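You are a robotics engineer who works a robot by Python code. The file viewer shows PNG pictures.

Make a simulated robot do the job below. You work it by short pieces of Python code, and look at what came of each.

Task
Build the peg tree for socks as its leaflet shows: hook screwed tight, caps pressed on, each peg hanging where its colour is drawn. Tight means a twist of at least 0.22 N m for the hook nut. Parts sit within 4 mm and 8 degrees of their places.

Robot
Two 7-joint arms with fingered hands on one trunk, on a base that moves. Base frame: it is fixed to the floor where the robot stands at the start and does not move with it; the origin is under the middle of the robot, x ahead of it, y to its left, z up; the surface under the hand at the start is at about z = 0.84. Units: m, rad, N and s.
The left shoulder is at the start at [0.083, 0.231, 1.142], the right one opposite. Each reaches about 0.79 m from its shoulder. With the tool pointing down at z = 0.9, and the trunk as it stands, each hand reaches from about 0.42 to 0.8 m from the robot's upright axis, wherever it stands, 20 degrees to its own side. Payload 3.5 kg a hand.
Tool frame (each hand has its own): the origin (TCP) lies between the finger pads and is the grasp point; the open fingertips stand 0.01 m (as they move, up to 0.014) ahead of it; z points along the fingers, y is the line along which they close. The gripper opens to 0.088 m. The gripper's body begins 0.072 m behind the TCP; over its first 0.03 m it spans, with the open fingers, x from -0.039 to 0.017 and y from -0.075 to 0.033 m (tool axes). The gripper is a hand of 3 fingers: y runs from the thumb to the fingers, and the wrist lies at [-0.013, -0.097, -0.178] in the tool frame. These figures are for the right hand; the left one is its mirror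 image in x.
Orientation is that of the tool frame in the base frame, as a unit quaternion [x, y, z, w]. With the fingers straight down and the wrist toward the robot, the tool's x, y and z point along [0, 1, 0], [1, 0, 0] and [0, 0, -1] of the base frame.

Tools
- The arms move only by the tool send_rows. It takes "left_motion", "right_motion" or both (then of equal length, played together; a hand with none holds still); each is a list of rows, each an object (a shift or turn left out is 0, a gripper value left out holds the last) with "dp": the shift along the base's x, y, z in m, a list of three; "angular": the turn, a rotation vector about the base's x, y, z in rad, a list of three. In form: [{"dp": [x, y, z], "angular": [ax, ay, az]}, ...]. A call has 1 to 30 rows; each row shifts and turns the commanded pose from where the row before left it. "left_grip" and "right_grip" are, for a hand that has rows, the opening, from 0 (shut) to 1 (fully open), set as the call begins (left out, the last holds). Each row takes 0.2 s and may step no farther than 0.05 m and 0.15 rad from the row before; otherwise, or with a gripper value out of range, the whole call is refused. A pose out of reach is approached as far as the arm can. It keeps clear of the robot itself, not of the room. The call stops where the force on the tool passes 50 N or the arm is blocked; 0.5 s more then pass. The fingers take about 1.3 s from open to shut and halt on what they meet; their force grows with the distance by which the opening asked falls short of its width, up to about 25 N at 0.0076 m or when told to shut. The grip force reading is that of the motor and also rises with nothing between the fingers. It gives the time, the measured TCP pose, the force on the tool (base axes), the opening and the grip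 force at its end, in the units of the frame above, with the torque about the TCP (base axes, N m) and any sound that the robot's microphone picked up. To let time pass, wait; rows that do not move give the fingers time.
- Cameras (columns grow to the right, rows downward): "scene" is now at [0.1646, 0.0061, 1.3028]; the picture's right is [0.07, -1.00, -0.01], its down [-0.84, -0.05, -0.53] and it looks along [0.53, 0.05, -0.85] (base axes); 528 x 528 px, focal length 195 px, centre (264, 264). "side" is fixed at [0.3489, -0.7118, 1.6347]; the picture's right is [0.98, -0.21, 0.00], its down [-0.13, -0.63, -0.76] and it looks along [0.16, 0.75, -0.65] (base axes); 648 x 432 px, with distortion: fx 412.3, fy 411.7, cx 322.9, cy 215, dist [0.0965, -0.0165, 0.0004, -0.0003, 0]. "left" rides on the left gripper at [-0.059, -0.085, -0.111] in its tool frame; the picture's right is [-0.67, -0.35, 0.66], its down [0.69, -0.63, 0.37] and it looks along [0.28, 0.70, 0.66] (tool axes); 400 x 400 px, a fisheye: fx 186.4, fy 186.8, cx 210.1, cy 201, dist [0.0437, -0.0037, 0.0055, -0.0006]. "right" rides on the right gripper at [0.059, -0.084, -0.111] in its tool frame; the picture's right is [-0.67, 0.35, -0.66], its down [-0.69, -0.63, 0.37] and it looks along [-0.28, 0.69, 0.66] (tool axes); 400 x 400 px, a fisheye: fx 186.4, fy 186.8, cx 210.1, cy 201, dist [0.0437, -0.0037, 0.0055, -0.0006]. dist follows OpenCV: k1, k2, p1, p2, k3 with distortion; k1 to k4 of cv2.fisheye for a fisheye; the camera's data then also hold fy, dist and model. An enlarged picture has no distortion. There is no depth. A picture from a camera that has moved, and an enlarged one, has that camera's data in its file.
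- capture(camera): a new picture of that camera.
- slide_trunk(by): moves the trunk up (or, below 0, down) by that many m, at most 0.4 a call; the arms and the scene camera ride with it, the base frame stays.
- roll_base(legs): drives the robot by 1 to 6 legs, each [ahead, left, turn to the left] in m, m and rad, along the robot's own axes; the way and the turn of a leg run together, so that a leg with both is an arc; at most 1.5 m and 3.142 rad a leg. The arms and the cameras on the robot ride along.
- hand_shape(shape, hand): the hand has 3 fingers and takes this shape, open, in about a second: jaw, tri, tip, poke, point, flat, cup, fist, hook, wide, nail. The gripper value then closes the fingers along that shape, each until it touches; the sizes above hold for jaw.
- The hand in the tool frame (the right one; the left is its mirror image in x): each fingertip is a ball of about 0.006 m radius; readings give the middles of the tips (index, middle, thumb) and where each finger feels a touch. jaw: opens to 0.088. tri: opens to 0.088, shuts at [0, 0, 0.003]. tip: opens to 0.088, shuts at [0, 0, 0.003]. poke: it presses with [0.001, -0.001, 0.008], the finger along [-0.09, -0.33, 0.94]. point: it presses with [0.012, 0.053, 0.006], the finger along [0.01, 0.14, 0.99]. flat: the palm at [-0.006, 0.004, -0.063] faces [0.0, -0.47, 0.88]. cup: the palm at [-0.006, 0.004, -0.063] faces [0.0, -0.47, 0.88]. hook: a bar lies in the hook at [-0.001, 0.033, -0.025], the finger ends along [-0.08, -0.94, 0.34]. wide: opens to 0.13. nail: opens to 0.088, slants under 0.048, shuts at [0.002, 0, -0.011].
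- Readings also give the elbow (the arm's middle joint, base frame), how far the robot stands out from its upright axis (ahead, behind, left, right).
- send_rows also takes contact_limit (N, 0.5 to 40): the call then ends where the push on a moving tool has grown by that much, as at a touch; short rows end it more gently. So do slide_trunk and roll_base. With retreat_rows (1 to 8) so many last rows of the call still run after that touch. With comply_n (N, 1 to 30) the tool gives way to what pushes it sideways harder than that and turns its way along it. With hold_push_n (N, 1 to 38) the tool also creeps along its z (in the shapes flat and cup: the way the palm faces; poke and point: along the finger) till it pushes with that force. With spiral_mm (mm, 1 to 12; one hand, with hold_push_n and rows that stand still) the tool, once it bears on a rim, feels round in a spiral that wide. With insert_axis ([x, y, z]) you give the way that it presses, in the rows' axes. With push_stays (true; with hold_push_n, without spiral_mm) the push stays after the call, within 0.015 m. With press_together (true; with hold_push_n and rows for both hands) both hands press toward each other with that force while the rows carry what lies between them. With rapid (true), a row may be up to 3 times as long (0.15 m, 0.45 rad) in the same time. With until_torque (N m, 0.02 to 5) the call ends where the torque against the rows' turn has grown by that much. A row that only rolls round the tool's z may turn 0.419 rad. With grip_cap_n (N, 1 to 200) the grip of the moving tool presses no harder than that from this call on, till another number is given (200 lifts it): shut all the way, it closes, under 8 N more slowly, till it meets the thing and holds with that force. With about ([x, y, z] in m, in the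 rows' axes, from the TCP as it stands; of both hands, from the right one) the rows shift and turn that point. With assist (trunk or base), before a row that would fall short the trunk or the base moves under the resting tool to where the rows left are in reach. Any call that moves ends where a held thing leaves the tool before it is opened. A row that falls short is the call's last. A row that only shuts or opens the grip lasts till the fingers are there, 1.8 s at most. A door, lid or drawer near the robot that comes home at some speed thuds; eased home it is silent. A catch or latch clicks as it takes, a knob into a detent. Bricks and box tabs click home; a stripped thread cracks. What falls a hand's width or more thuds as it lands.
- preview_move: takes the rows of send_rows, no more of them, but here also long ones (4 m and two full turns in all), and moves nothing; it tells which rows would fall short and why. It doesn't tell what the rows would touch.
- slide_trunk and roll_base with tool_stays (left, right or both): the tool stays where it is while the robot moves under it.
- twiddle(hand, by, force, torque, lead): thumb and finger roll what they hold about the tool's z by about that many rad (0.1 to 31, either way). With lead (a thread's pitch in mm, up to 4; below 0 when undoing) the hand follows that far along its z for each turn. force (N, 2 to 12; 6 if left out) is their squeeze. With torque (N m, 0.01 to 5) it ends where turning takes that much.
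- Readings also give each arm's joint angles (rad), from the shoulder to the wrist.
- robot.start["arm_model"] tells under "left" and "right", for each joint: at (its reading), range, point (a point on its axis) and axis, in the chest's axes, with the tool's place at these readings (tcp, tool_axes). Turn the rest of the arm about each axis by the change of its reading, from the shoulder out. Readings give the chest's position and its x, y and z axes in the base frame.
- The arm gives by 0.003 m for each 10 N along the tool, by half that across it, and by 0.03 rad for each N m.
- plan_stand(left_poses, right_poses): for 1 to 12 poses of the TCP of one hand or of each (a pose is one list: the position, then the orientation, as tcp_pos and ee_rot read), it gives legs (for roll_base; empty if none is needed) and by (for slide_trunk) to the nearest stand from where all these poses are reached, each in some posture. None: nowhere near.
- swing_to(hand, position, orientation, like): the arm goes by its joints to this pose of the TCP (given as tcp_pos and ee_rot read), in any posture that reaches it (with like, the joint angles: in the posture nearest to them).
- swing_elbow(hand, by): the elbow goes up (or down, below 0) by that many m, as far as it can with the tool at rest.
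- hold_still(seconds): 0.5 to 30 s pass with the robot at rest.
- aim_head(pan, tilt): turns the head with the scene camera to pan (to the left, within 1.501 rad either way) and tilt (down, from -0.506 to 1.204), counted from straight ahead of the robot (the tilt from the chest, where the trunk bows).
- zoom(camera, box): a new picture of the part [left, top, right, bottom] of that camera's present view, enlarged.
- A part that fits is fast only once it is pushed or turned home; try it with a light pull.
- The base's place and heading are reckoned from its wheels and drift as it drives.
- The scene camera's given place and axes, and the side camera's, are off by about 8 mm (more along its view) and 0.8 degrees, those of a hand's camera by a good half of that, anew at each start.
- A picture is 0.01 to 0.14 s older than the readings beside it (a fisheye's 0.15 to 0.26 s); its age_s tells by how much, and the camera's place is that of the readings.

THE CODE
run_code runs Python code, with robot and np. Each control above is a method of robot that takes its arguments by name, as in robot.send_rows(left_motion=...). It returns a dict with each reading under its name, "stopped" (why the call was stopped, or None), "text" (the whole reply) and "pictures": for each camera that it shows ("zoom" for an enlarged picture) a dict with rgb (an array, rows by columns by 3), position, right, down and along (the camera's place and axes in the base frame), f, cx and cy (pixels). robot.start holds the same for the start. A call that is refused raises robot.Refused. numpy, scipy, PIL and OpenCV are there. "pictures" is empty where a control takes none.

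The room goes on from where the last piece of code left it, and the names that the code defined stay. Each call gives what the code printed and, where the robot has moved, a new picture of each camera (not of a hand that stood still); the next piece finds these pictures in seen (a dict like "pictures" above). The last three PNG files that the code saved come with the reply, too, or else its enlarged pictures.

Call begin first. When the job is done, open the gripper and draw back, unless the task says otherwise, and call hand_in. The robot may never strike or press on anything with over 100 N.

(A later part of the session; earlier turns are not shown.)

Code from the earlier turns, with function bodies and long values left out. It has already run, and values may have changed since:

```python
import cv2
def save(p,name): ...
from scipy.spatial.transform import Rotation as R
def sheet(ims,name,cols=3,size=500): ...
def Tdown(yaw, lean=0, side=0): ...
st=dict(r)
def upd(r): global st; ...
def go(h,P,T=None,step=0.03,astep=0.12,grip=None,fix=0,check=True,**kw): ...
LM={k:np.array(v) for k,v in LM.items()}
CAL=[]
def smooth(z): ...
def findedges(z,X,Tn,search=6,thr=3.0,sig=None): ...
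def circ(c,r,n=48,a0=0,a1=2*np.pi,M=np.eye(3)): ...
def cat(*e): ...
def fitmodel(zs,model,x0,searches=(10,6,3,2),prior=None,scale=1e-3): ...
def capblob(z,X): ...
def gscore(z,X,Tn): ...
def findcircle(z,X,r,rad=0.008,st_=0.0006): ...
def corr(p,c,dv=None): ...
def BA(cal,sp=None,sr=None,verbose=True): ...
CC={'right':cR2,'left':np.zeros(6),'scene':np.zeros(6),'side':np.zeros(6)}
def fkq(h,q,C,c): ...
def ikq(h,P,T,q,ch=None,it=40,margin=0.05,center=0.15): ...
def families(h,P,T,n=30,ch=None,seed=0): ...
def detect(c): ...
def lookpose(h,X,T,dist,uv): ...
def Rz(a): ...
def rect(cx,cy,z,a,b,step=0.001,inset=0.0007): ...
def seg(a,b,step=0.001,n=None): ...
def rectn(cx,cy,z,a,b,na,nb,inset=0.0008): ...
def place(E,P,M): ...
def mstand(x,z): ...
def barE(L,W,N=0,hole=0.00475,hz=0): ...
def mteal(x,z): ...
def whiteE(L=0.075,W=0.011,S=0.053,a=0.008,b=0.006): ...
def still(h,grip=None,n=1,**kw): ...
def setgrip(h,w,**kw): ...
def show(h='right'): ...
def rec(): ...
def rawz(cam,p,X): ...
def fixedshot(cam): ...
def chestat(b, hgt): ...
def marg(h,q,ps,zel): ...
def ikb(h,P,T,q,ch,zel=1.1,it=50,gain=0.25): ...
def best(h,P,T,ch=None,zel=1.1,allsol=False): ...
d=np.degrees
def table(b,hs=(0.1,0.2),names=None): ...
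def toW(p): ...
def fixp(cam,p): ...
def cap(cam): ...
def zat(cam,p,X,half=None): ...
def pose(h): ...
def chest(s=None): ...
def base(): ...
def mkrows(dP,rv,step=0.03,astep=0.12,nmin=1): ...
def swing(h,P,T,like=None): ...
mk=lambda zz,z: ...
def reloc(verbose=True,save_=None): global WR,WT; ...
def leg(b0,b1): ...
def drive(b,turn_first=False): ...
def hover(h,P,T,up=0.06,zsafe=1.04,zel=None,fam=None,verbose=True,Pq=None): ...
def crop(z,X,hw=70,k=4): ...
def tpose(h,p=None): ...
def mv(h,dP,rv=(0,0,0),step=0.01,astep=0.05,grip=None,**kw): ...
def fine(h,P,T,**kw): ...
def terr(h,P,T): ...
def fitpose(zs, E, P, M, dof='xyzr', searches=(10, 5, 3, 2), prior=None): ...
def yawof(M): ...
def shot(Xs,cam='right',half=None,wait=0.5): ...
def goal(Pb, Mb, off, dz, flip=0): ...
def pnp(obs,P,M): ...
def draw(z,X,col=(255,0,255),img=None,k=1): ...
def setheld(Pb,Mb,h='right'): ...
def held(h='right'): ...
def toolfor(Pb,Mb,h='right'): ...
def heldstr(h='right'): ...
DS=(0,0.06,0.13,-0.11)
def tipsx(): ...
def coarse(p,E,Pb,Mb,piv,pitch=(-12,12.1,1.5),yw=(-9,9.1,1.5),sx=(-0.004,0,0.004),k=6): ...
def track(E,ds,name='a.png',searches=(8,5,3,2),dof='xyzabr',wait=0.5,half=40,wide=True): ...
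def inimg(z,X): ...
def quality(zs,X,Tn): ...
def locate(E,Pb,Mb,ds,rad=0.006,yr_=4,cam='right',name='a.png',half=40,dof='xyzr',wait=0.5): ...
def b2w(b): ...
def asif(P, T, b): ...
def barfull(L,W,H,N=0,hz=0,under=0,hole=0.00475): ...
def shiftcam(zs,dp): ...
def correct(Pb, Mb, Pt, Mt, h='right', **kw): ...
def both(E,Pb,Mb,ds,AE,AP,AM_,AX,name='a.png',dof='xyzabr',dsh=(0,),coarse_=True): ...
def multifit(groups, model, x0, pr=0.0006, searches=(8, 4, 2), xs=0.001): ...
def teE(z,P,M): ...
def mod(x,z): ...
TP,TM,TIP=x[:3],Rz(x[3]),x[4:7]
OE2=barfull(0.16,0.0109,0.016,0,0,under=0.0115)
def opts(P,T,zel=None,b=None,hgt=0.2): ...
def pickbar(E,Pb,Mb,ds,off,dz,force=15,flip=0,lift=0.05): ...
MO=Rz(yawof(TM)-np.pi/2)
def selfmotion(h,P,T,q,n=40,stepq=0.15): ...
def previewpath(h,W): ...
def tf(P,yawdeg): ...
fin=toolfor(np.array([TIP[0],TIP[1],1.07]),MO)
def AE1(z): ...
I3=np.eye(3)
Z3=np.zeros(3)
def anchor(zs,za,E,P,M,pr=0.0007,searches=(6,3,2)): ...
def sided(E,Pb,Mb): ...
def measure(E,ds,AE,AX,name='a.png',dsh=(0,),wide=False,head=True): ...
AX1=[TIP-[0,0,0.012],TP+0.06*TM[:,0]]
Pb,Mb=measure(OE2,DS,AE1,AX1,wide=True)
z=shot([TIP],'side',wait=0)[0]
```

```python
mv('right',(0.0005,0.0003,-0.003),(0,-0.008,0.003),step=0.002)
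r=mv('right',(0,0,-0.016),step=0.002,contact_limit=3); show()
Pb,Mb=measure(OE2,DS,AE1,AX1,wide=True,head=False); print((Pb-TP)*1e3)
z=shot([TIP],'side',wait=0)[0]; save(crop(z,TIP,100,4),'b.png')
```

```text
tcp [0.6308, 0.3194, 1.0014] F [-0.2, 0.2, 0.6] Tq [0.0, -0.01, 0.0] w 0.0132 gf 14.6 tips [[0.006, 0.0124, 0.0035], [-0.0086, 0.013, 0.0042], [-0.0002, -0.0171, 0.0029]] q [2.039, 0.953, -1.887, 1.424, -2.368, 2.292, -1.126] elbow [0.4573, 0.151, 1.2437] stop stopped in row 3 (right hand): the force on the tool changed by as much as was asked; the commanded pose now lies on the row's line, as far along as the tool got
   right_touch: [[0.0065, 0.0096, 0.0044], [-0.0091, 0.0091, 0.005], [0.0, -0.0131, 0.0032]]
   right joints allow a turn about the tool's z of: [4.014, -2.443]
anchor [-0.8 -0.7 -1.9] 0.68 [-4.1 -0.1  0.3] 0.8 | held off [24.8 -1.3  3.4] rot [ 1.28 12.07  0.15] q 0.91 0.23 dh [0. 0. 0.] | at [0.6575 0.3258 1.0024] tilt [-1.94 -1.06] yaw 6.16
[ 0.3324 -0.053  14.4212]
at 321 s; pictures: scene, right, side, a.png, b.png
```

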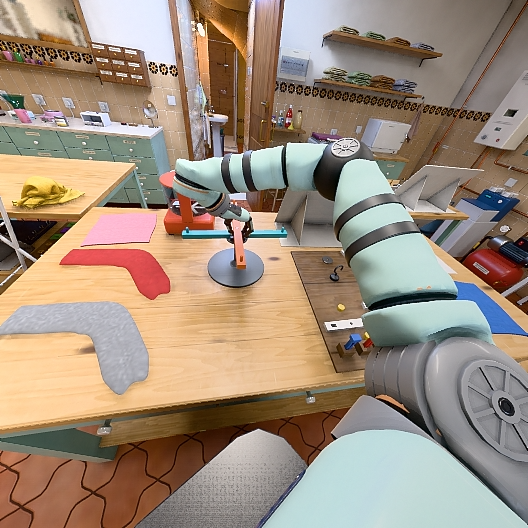

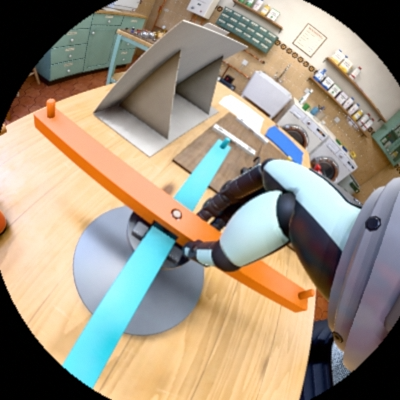

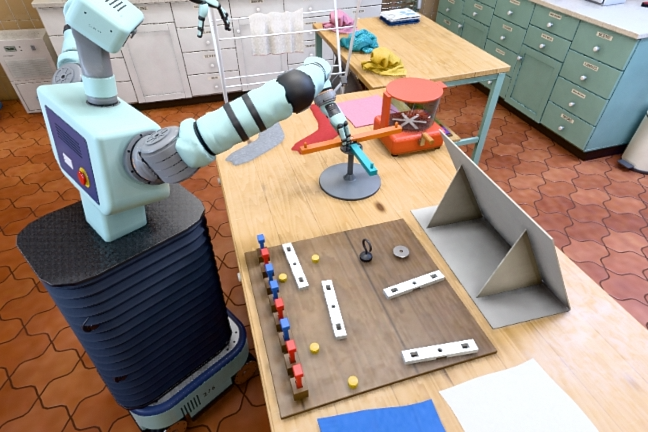

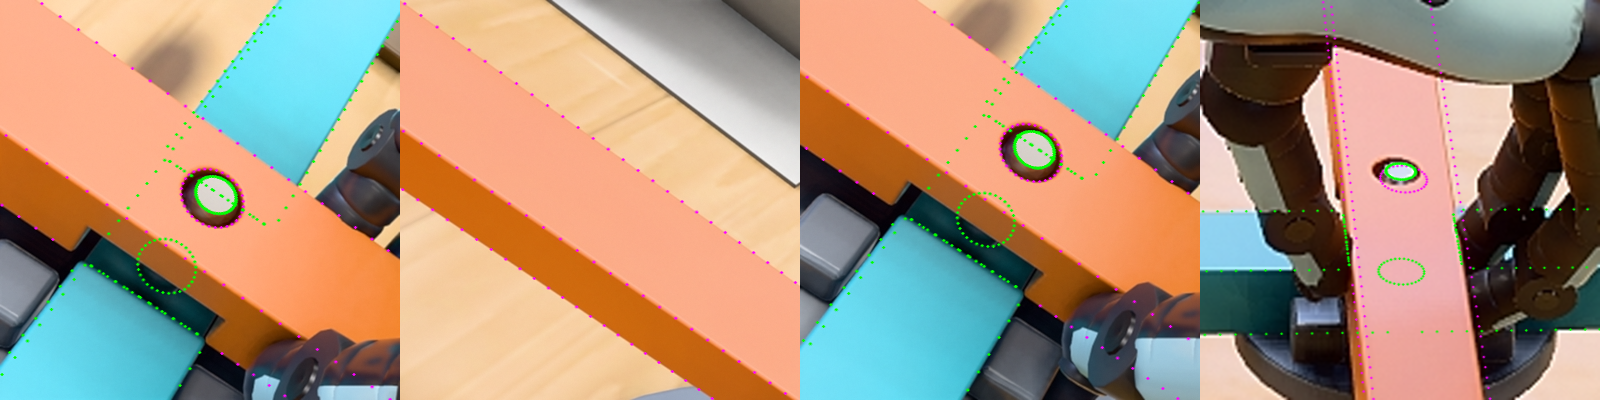

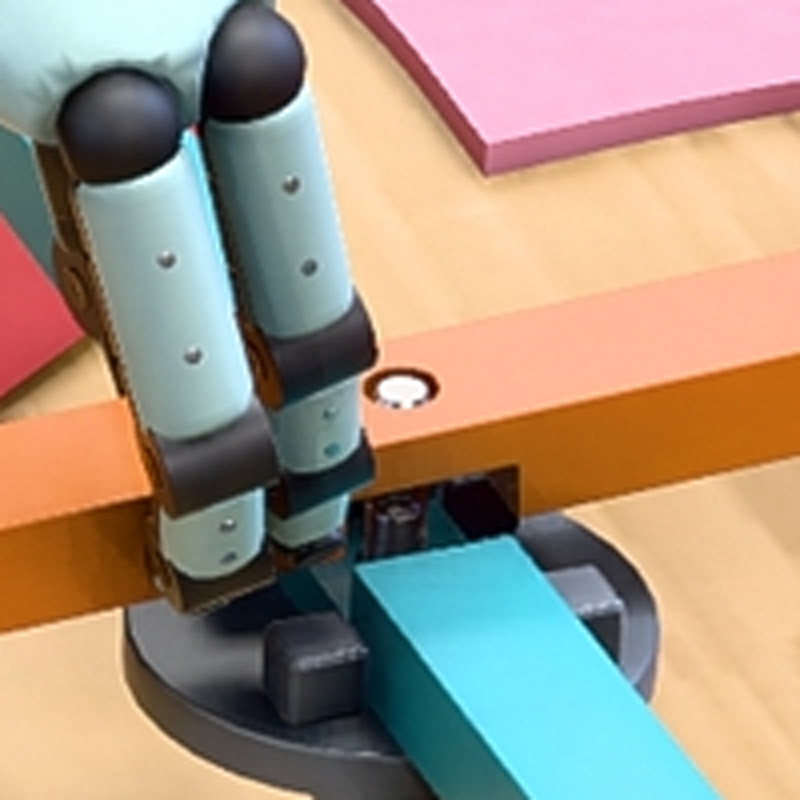

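```python
correct(Pb,Mb,np.array([*TIP[:2],Pb[2]+0.0005]),MO,step=0.002,astep=0.015)
upd(robot.hold_still(seconds=1)); show()
Pb,Mb=measure(OE2,DS,AE1,AX1,wide=False,head=False); print((Pb-TP)*1e3)
r=mv('right',(0,0,-0.014),step=0.001,contact_limit=3); show()
Pb,Mb=measure(OE2,DS,AE1,AX1,wide=True,head=False); print((Pb-TP)*1e3)
z=shot([TIP],'side',wait=0)[0]; save(crop(z,TIP,100,4),'b.png')
```

```text
tcp [0.63, 0.3187, 1.0028] F [-0.4, -2.2, -1.7] Tq [-0.01, 0.03, -0.01] w 0.0133 gf 14.9 tips [[0.006, 0.0124, 0.0035], [-0.0086, 0.013, 0.0042], [-0.0002, -0.0171, 0.0029]] q [2.051, 0.932, -1.913, 1.389, -2.354, 2.309, -1.178] elbow [0.4589, 0.1571, 1.2442] stop None
   left_mean force: [0.03, -0.29, -0.12]
   right_mean force: [-0.17, -1.3, -1.29]
   right_touch: [[0.0058, 0.0086, 0.0044], [-0.0085, 0.0088, 0.004], [-0.0002, -0.0126, 0.003]]
anchor [ 0.1 -0.  -0. ] 0.18 [-8.1  0.6  2.9] 0.77 | held off [24.4 -1.7  4.9] rot [-3.23 11.92  0.15] q 0.18 0.25 dh [0. 0. 0.] | at [0.6591 0.3256 1.0028] tilt [-1.05  4.81] yaw 5.94
[ 1.9827 -0.3114 14.8274]
tcp [0.6309, 0.319, 0.9943] F [-0.8, -0.6, 0.0] Tq [-0.02, -0.03, -0.05] w 0.0136 gf 15.2 tips [[0.006, 0.0124, 0.0035], [-0.0086, 0.013, 0.0042], [0.0013, -0.0168, 0.0028]] q [2.032, 0.929, -1.906, 1.389, -2.354, 2.293, -1.159] elbow [0.4612, 0.1605, 1.2433] stop stopped in row 11 (right hand): the force on the tool changed by as much as was asked; the commanded pose now lies on the row's line, as far along as the tool got
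   right_touch: [[0.0055, 0.0093, 0.0047], [-0.0088, 0.0096, 0.0038], [0.0005, -0.0122, 0.0035]]
   right joints allow a turn about the tool's z of: [4.014, -2.443]
anchor [-0.3  1.8  1.6] 0.27 [ 0.3 -0.1 -2.3] 0.55 | held off [25.  -1.3  3.7] rot [ 0.54 12.78 -0.24] q 0.89 0.54 dh [0. 0. 0.] | at [0.6569 0.328  0.9985] tilt [0.23 1.14] yaw 5.9
[-0.2202  2.144  10.5154]
at 327 s; pictures: scene, right, side, a.png, b.png
```

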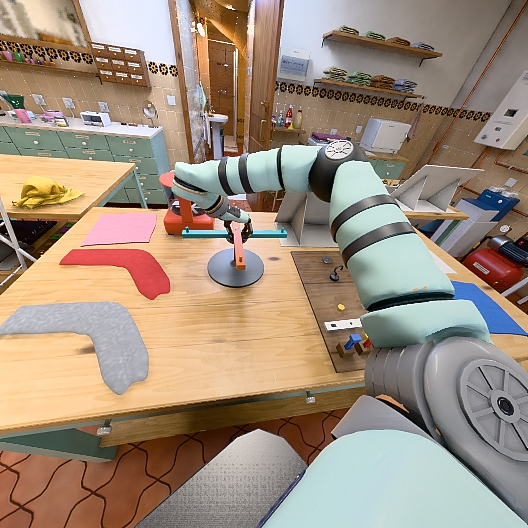

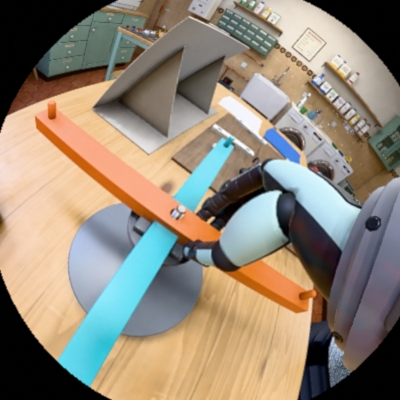

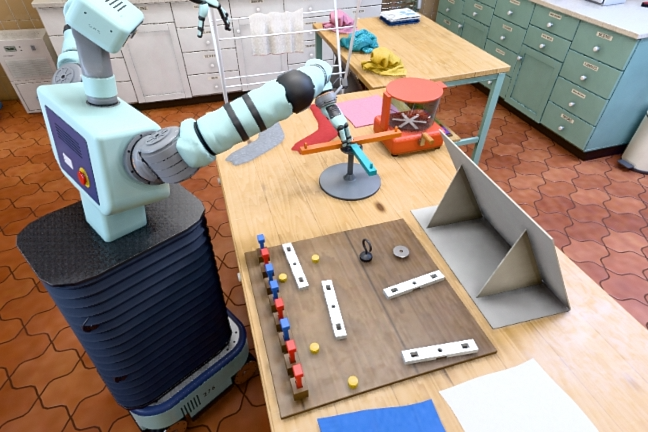

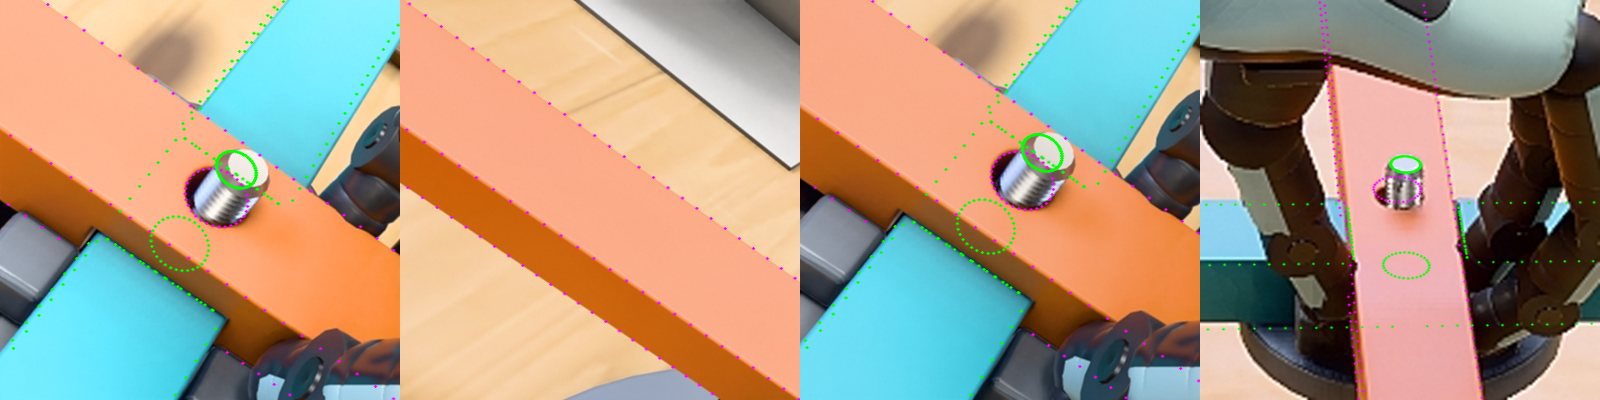

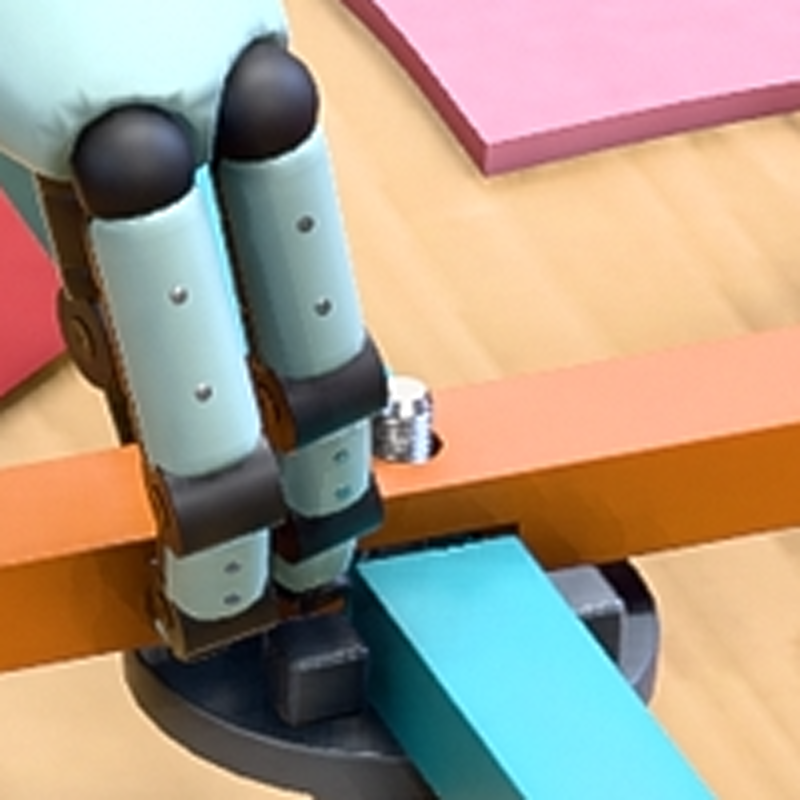

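```python
mv('right',(-0.0005,-0.001,0.0),step=0.001)
r=mv('right',(0,0,-0.008),step=0.001,contact_limit=3); show()
setgrip('right',0.032); upd(robot.hold_still(seconds=0.5))
z=shot([TIP],'side',wait=0)[0]; z2=shot([TIP],'scene',wait=0)[0]; z3=shot([TIP],wait=0)[0]
sheet([crop(z,TIP,100,3),crop(z2,TIP,100,3),z3],'b.png')
```

```text
tcp [0.6294, 0.3182, 0.994] F [0.0, 0.3, 1.4] Tq [0.02, -0.01, -0.01] w 0.0136 gf 15.2 tips [[0.006, 0.0124, 0.0035], [-0.0086, 0.013, 0.0042], [0.0013, -0.0168, 0.0028]] q [2.032, 0.934, -1.906, 1.398, -2.354, 2.292, -1.154] elbow [0.4598, 0.1547, 1.2378] stop stopped in row 4 (right hand): the force on the tool changed by as much as was asked; the commanded pose now lies on the row's line, as far along as the tool got
   right_touch: [[0.0062, 0.0094, 0.0036], [-0.0089, 0.0095, 0.0039], [0.0007, -0.0135, 0.0028]]
   right joints allow a turn about the tool's z of: [4.014, -2.443]
at 330 s; pictures: scene, right, side, b.png
```

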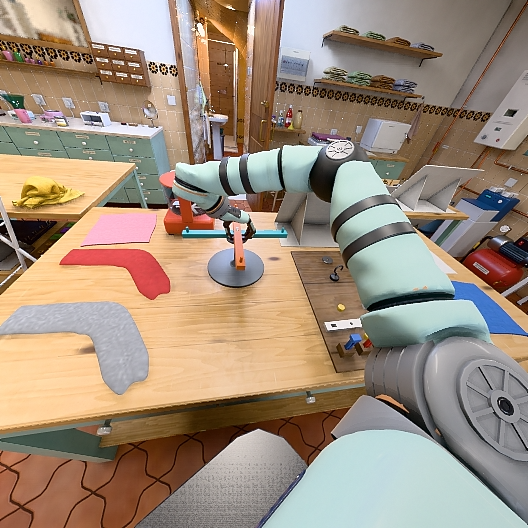

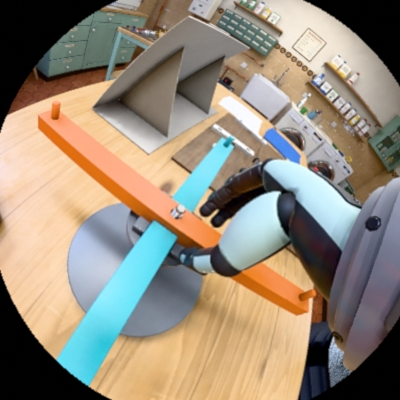

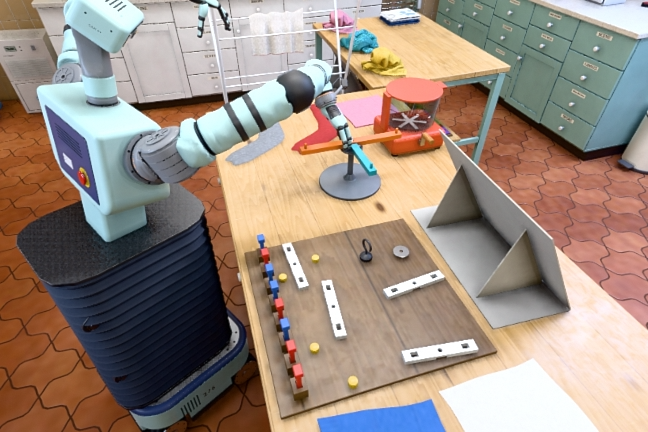

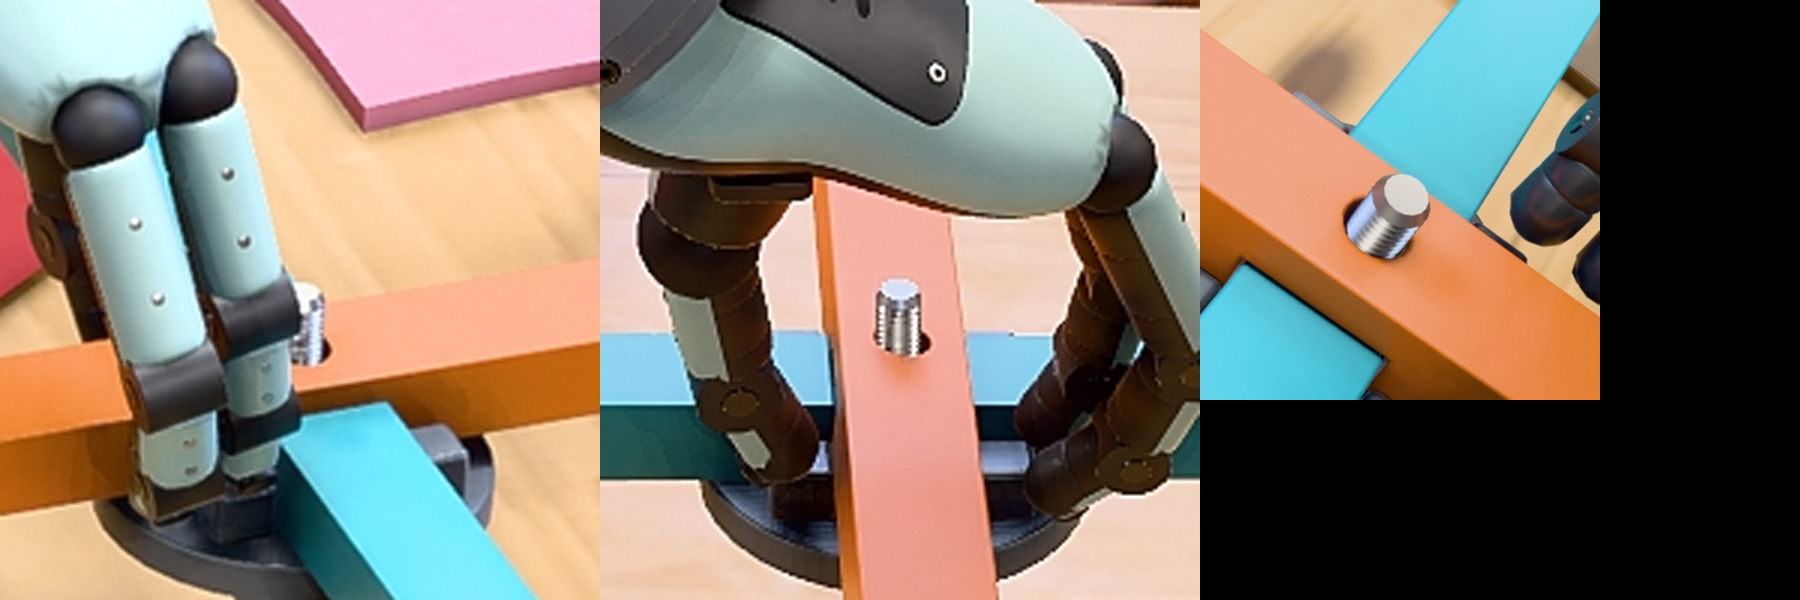

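```python
mv('right',(0,0,0.002),step=0.002)
mv('right',0.004*MO[:,1],step=0.001,contact_limit=2.5)
ims=[]
for i in range(4):
    r=mv('right',0.001*MO[:,1],step=0.0005,contact_limit=2.5); upd(robot.hold_still(seconds=0.5)); print(r['stopped'],st['right_mean force'],st.get('right_touch') if 'right_touch' in st['text'] else None)
    z2=shot([TIP],'scene',wait=0)[0]; ims.append(crop(z2,TIP-[0,0,0.01],60,3))
    if r['stopped'] or np.linalg.norm(st['right_mean force'])>1.0: break
sheet(ims,'b.png',cols=4)
```

```text
None [-0.02, 0.38, 0.07] None
None [0.07, -0.48, -0.31] None
None [0.44, -0.4, -0.1] None
None [0.13, 0.0, 0.13] None
at 336 s; pictures: scene, right, side, b.png
```

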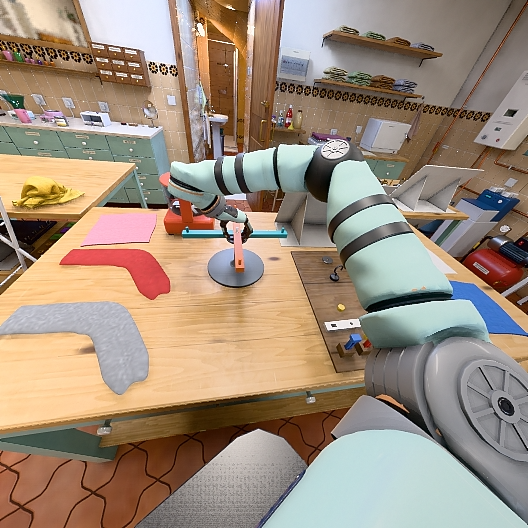

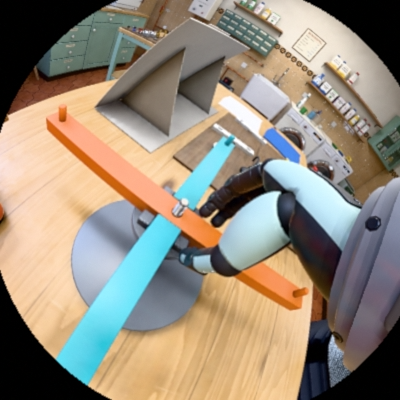

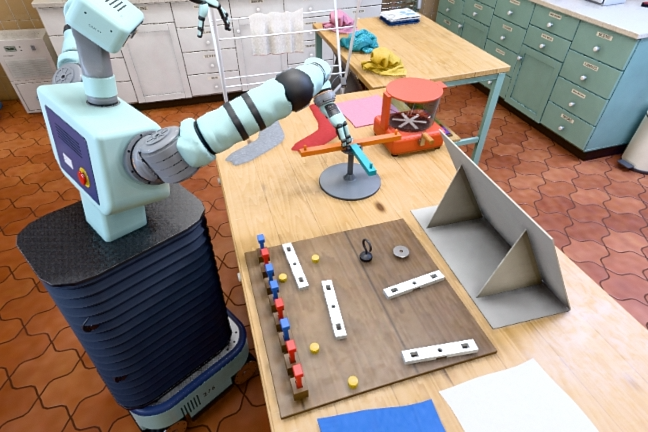

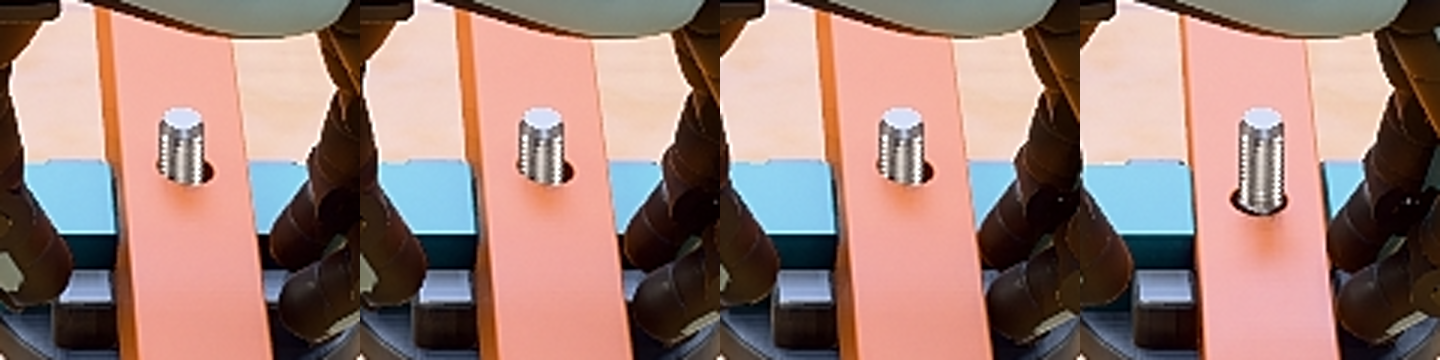

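```python
mv('right',-0.004*MO[:,1],step=0.002); mv('right',(0,0,0.06),step=0.008)
G=[]; OP=TP.copy()
G.append(shot([TIP,TP+0.07*MO[:,0],TP+0.13*MO[:,0],TP-0.13*MO[:,0],TP+0.06*TM[:,0],TP-0.08*TM[:,0]],half=36))
G.append(shot([TP,TP+0.1*TM[:,0],TP-0.1*TM[:,0],TP-0.1*MO[:,0]],'scene',wait=0)); G.append(shot([TP-0.05*TM[:,0],TP+0.08*MO[:,0],TP-0.08*MO[:,0]],'side',wait=0))
TEo=cat(*[rectn(s*0.0858,0,0,0.0742,0.0109,50,10) for s in(-1,1)],*[seg((s*0.025,0.0109,-0.0157),(s*0.158,0.0109,-0.0157),n=40) for s in(-1,1)])
OEo=cat(rectn(0,0,0,0.16,0.0109,100,10),*[seg((s*0.025,0.0109,-0.0157),(s*0.158,0.0109,-0.0157),n=40) for s in(-1,1)])
def sd_(E,z,P,M): return place(sided(E,P,M)(z),P,M)
def mod(x,z): return cat(sd_(TEo,z,x[:3],Rz(x[3])),circ(x[4:7],0.003,48),sd_(OEo,z,x[7:10],Rz(x[10])@R.from_euler('y',x[11]).as_matrix()))
x=multifit(G,mod,[*TP,yawof(TM),*TIP,*TP,yawof(MO),0]); print(x,d(x[[3,10,11]]))
TP,TM,TIP,OP,MO=x[:3],Rz(x[3]),x[4:7],x[7:10],Rz(x[10])
sheet([draw(z,mod(x,z)[0]) for z in (G[0][0],G[0][2])]+[cv2.resize(draw(c_,mod(x,c_)[0]),(400,400)) for c_ in (crop(G[1][0],TP,67,3),crop(G[2][0],TP,67,3))],'a.png',cols=4)
```

```text
offsets [[0.4, -0.0, 1.4], [-1.7, 0.7, -0.0], [-0.0, -0.8, -0.0]] [np.float64(0.8), np.float64(0.94), np.float64(0.92)]
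[ 0.6579  0.327   0.9889  1.6629  0.6577  0.3265  1.0032  0.6576  0.3276  0.9888  0.0824 -0.0002] [95.278   4.7238 -0.0117]
at 340 s; pictures: scene, right, side, a.png
```

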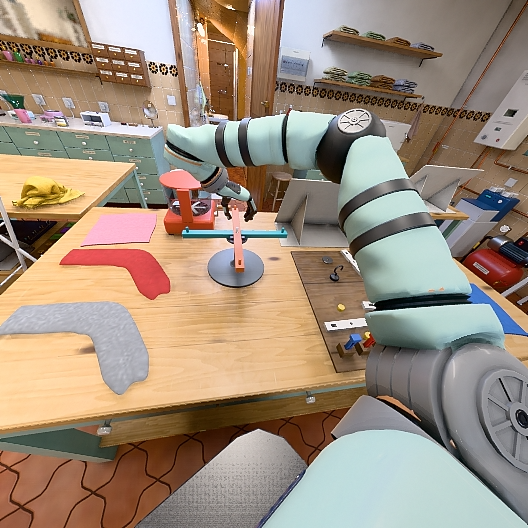

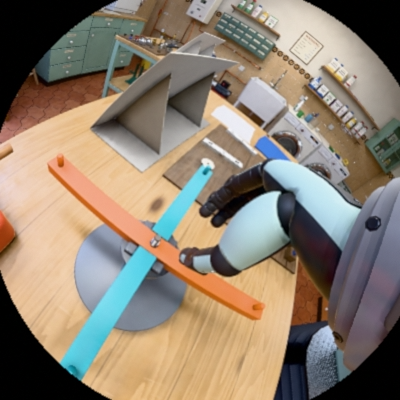

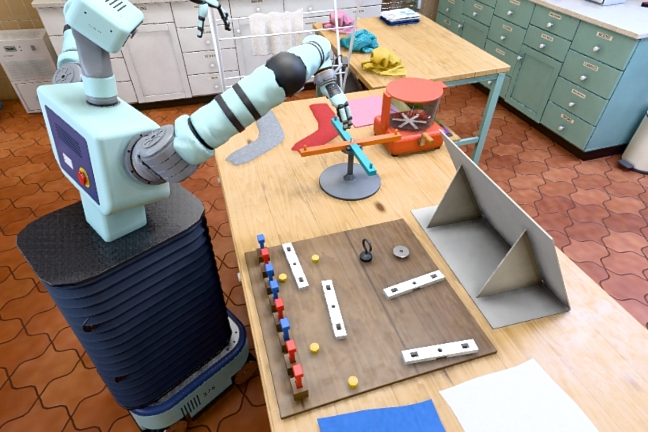

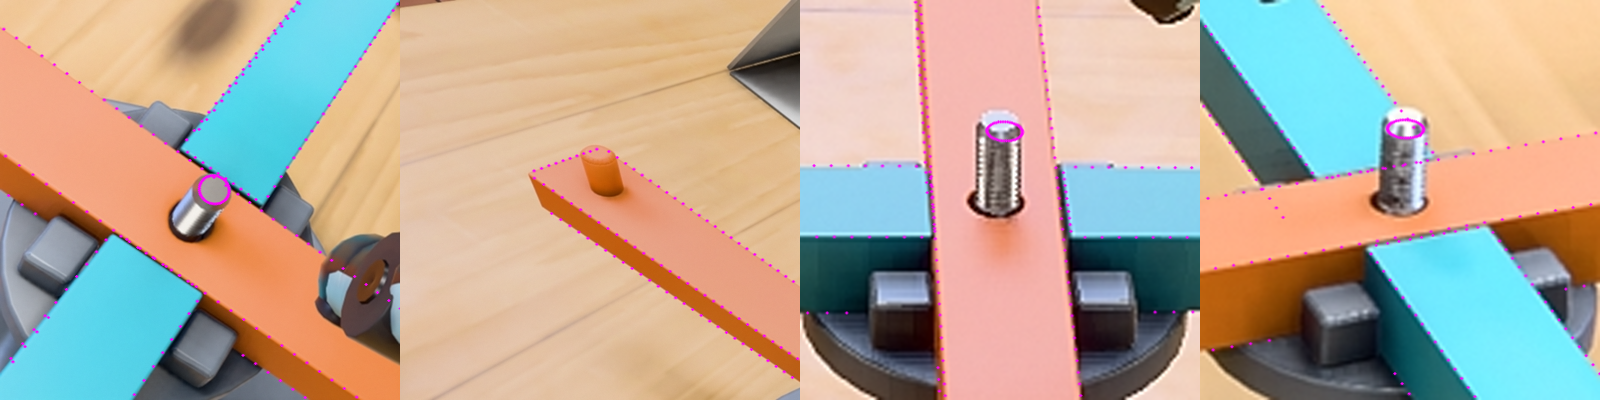

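```python
zz=[G[0][0],G[1][0],G[2][0]]
x,info=fitmodel(zz,lambda x,z:circ(x,0.003,48),[0.6578,0.3273,1.0053],searches=(3,2)); print(x,info); TIP=x
ws=[corr(c['z']['washer'],CC['right']) for c in CAL if 'washer' in c['obs']]
for z in ws:
    X,r_,info=findcircle(z,LM['washer'],0.0205,rad=0.001); print(np.round((X-LM['washer'])*1e3,1),r_,info, round(d(np.arcsin((z['position']-X)[2]/np.linalg.norm(z['position']-X)))))
zsd=shot([LM['washer']],'side',wait=0)[0]; zsc=shot([LM['washer']],'scene',wait=0)[0]
ims=[crop(z,LM['washer'],80,3) for z in (ws[-1],ws[-2],ws[1])]+[crop(zsd,LM['washer'],60,4),crop(zsc,LM['washer'],60,4)]
sheet([draw(z,cat(circ(LM['washer'],0.02,30),circ(LM['washer']-[0,0,0.004],0.02,30))[0]) for z in ims],'a.png')
```

```text
[0.6578 0.3273 1.0052] {'inl': 0.97, 'n': 140, 'med': 0.19}
[-0.1  0.1  0. ] 0.020410973527919093 {'inl': 0.83, 'n': 40, 'med': 0.23} 52
[-0.5  0.8  0. ] 0.020437417753019566 {'inl': 0.75, 'n': 36, 'med': 0.38} 57
[0.6 0.3 0. ] 0.020512813219239416 {'inl': 0.88, 'n': 42, 'med': 0.19} 58
[ 0.1 -0.2  0. ] 0.020351304451543626 {'inl': 0.94, 'n': 45, 'med': 0.14} 54
[-0.2 -1.4  0. ] 0.020473935322910364 {'inl': 0.81, 'n': 39, 'med': 0.13} 50
[-1.4 -0.   0. ] 0.0202108071950112 {'inl': 0.65, 'n': 31, 'med': 0.19} 47
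[ 0.5 -1.3  0. ] 0.020752710711765047 {'inl': 0.77, 'n': 37, 'med': 0.26} 41
[-1.2  0.1  0. ] 0.020203094852971202 {'inl': 0.77, 'n': 37, 'med': 0.16} 35
at 340 s; pictures: a.png
```

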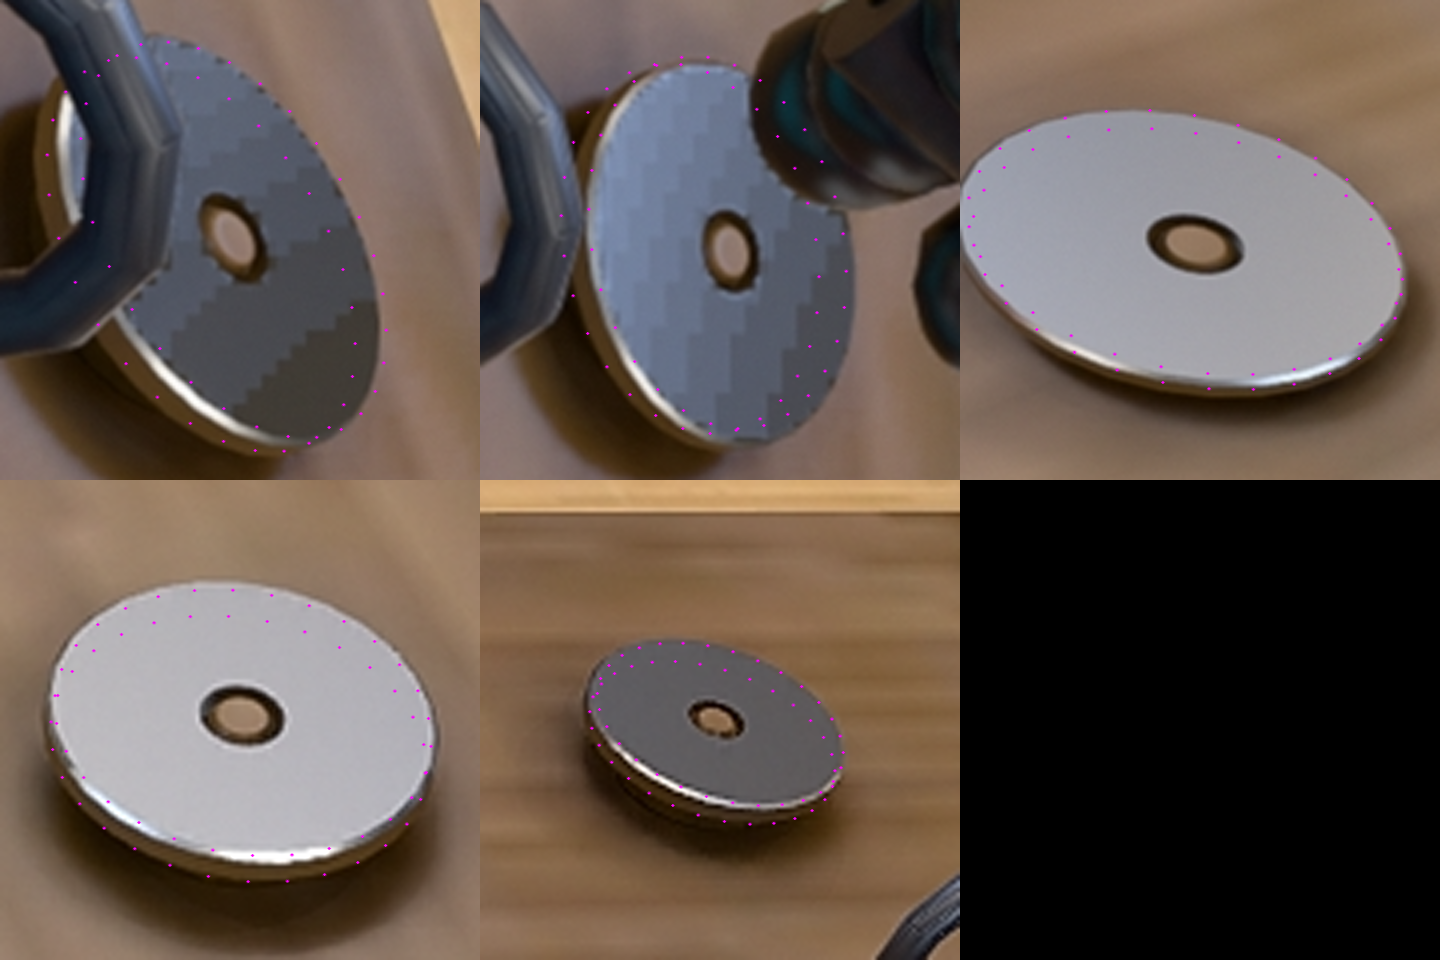

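```python
for y in(-40,-60):
    print('washer',y); opts(np.array([0.696,-0.025,0.862]),Tdown(np.radians(y)))
    print('place',y); opts(np.array([0.658,0.327,1.0]),Tdown(np.radians(y)))
show()
```

```text
washer -40
   0.80 [ 1.18  1.76 -1.5   1.61  1.39 -1.18  2.04] [ 0.39 -0.09  1.18]
   0.79 [ 0.44  1.66 -0.59  1.58  1.37 -1.38  1.99] [ 0.38 -0.11  1.13]
   0.47 [ 1.31  1.76 -1.65  1.61 -2.39  1.16 -1.73] [ 0.39 -0.09  1.18]
place -40
   0.60 [ 2.07  1.04 -1.95  1.47 -2.26  1.85 -1.69] [0.46 0.13 1.25]
   0.37 [ 2.07  1.04 -1.94  1.47  2.05 -1.86  2.63] [0.46 0.13 1.25]
   0.09 [ 1.44  0.96 -0.91  1.47  2.78  2.77 -2.54] [0.48 0.11 1.12]
washer -60
   0.63 [ 0.73  1.6  -0.84  1.5   1.52 -1.68  2.37] [ 0.4  -0.09  1.13]
   0.62 [ 1.27  1.67 -1.55  1.51  1.57 -1.48  2.38] [ 0.41 -0.07  1.17]
   0.49 [ 1.46  1.66 -1.8   1.51 -2.37  1.41 -1.57] [ 0.42 -0.07  1.18]
   0.22 [ 1.46  0.22  1.79  1.51 -1.06 -1.15  0.5 ] [0.44 0.26 1.04]
place -60
   0.58 [ 2.06  0.92 -1.98  1.27 -2.22  2.06 -1.6 ] [0.46 0.16 1.25]
   0.18 [ 2.17  0.86 -2.21  1.27  2.37 -1.88  2.82] [0.45 0.18 1.27]
   0.10 [ 1.77 -0.28  1.44  1.28 -1.26 -1.83  1.52] [0.32 0.39 1.1 ]
tcp [0.6303, 0.3205, 1.0561] F [-0.7, 0.1, -0.5] Tq [0.04, -0.01, 0.01] w 0.0329 gf 0.1 tips [[0.0049, 0.0218, 0.0031], [-0.0091, 0.0223, 0.0025], [0.001, -0.0227, 0.0017]] q [2.187, 0.923, -1.988, 1.342, -2.316, 2.368, -1.3] elbow [0.4411, 0.1621, 1.2755] stop None
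   left_mean force: [0.25, -0.08, 0.31]
   right_mean force: [0.29, -0.05, 0.64]
at 340 s; pictures: none, as the robot has not moved
```

```python
T=Tdown(np.radians(-45))
go('right',(0.65,0.3,1.09),T,step=0.015,astep=0.06); go('right',(0.66,0.04,1.06),T,step=0.02); print(st['right_joint angles'],st['right_elbow'])
setgrip('right',0.054)
WP=LM['washer'].copy(); go('right',WP+[0,0,0.12],T,step=0.015); go('right',WP+[0,0,0.025],T,step=0.01,contact_limit=4); show()
WE=cat(circ((0,0,0),0.0204,72),circ((0,0,0),0.00445,40))
WP,_,ql=locate(WE,WP,I3,(0,),rad=0.003,yr_=0,dof='xyz',half=45)
```

```text
[2.358, 1.861, -2.108, 1.772, -2.541, 1.948, -2.168] [0.3645, -0.0961, 1.2317]
tcp [0.6936, -0.0282, 0.8881] F [0.2, -0.7, -0.1] Tq [0.0, 0.0, 0.02] w 0.0533 gf 0.0 tips [[0.0048, 0.0325, 0.0028], [-0.0098, 0.0331, 0.0032], [-0.0004, -0.0342, 0.0017]] q [1.887, 1.761, -2.227, 1.613, -2.332, 1.206, -1.689] elbow [0.3881, -0.0845, 1.2095] stop None
   right joints allow a turn about the tool's z of: [1.571, -0.873]
located [ 0.6971 -0.0245  0.8612] yaw 0.00 q 0.88 0.15
at 354 s; pictures: scene, right, side, a.png
```

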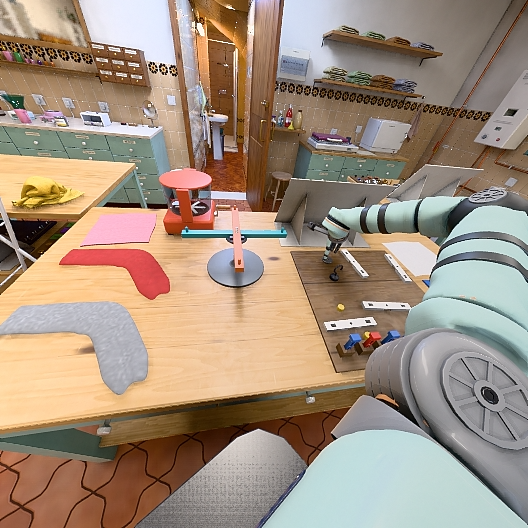

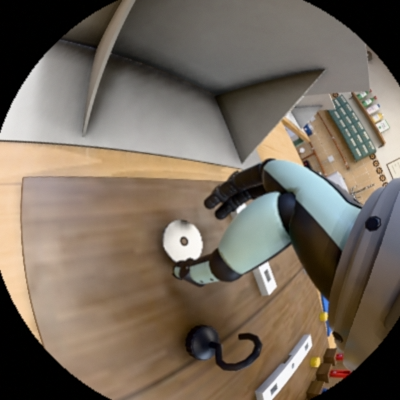

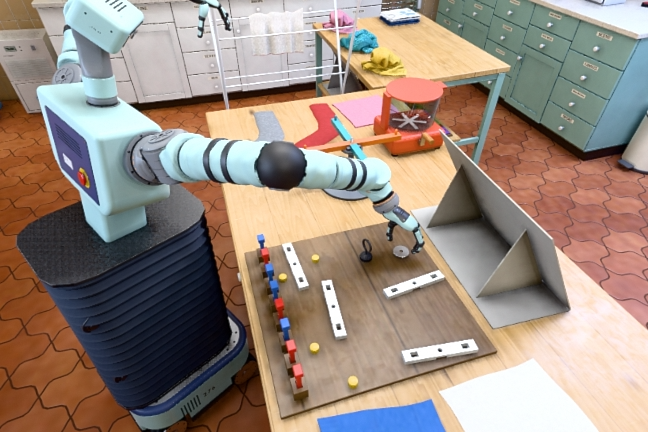

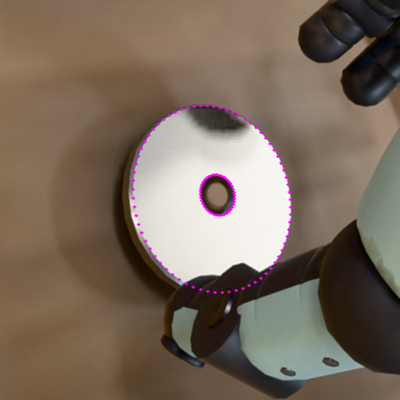

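```python
Pg=WP+[0,0,0.0003]+0.0012*T[:,0]+0.0015*T[:,1]
fine('right',Pg+[0,0,0.008],T,step=0.005,contact_limit=3); upd(robot.hold_still(seconds=0.5))
WP,_,ql=locate(WE,WP,I3,(0,),rad=0.0015,yr_=0,dof='xyz',half=45,name=None)
Pg=WP+[0,0,0.0003]+0.0012*T[:,0]+0.0015*T[:,1]
fine('right',Pg,T,step=0.003,contact_limit=3); print(terr('right',Pg,T),st['stopped'])
setheld(WP,Rz(yawof(T)))
setgrip('right',0,grip_cap_n=7); still('right',0,n=3); show()
mv('right',(0,0,0.008),step=0.002,contact_limit=4); print(st['stopped']); mv('right',(0,0,0.02),step=0.005)
upd(robot.hold_still(seconds=0.5)); show()
Pb,Mb=held(); zs=shot([Pb],half=45,wait=0); Pb,Mb,info=fitpose(zs,WE,Pb,Mb,'xyzab',searches=(14,8,4,2)); setheld(Pb,Mb); print(heldstr(),quality(zs,*place(WE,Pb,Mb)))
z=shot([Pb],'side',wait=0)[0]; z2=shot([Pb],'scene',wait=0)[0]
sheet([draw(c_,place(WE,Pb,Mb)[0]) for c_ in (zs[0],crop(z,Pb,67,3),crop(z2,Pb,67,3))],'a.png')
```

```text
located [ 0.6963 -0.0245  0.86  ] yaw 0.00 q 0.79 0.18
(array([ 0.7,  0.1, -0.2]), array([ 0.04, -0.12,  0.4 ])) None
tcp [0.6936, -0.0274, 0.8615] F [-0.9, 0.2, -0.2] Tq [0.01, 0.0, -0.03] w 0.0348 gf 6.6 tips [[0.006, 0.0228, 0.0032], [-0.0103, 0.0219, 0.0032], [0.0002, -0.0249, 0.0018]] q [1.772, 1.731, -2.178, 1.6, -2.335, 1.136, -1.618] elbow [0.397, -0.0786, 1.1967] stop None
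   left_mean force: [0.08, -0.09, 0.14]
   right_mean force: [-0.03, 0.18, -0.09]
   right_touch: [[0.0047, 0.0191, 0.0027], [-0.0076, 0.0168, 0.003], [-0.0014, -0.0215, 0.0022]]
   right joints allow a turn about the tool's z of: [1.571, -0.873]
None
tcp [0.6935, -0.028, 0.8895] F [-0.2, -0.1, -0.8] Tq [0.01, 0.01, -0.02] w 0.0336 gf 7.2 tips [[0.0046, 0.023, 0.0044], [-0.0103, 0.0219, 0.0032], [0.0002, -0.0249, 0.0018]] q [1.836, 1.78, -2.15, 1.623, -2.344, 1.227, -1.719] elbow [0.3846, -0.0866, 1.205] stop None
   left_mean force: [-0.52, 0.06, -0.24]
   right_mean force: [0.09, 0.22, -0.3]
   right_touch: [[0.0029, 0.0185, 0.0038], [-0.0079, 0.0169, 0.0033], [-0.0012, -0.0203, 0.0015]]
off [-1.6 -0.2  0.7] rot [ 0.33  2.92 -0.4 ] 0.7
at 362 s; pictures: scene, right, side, a.png
```

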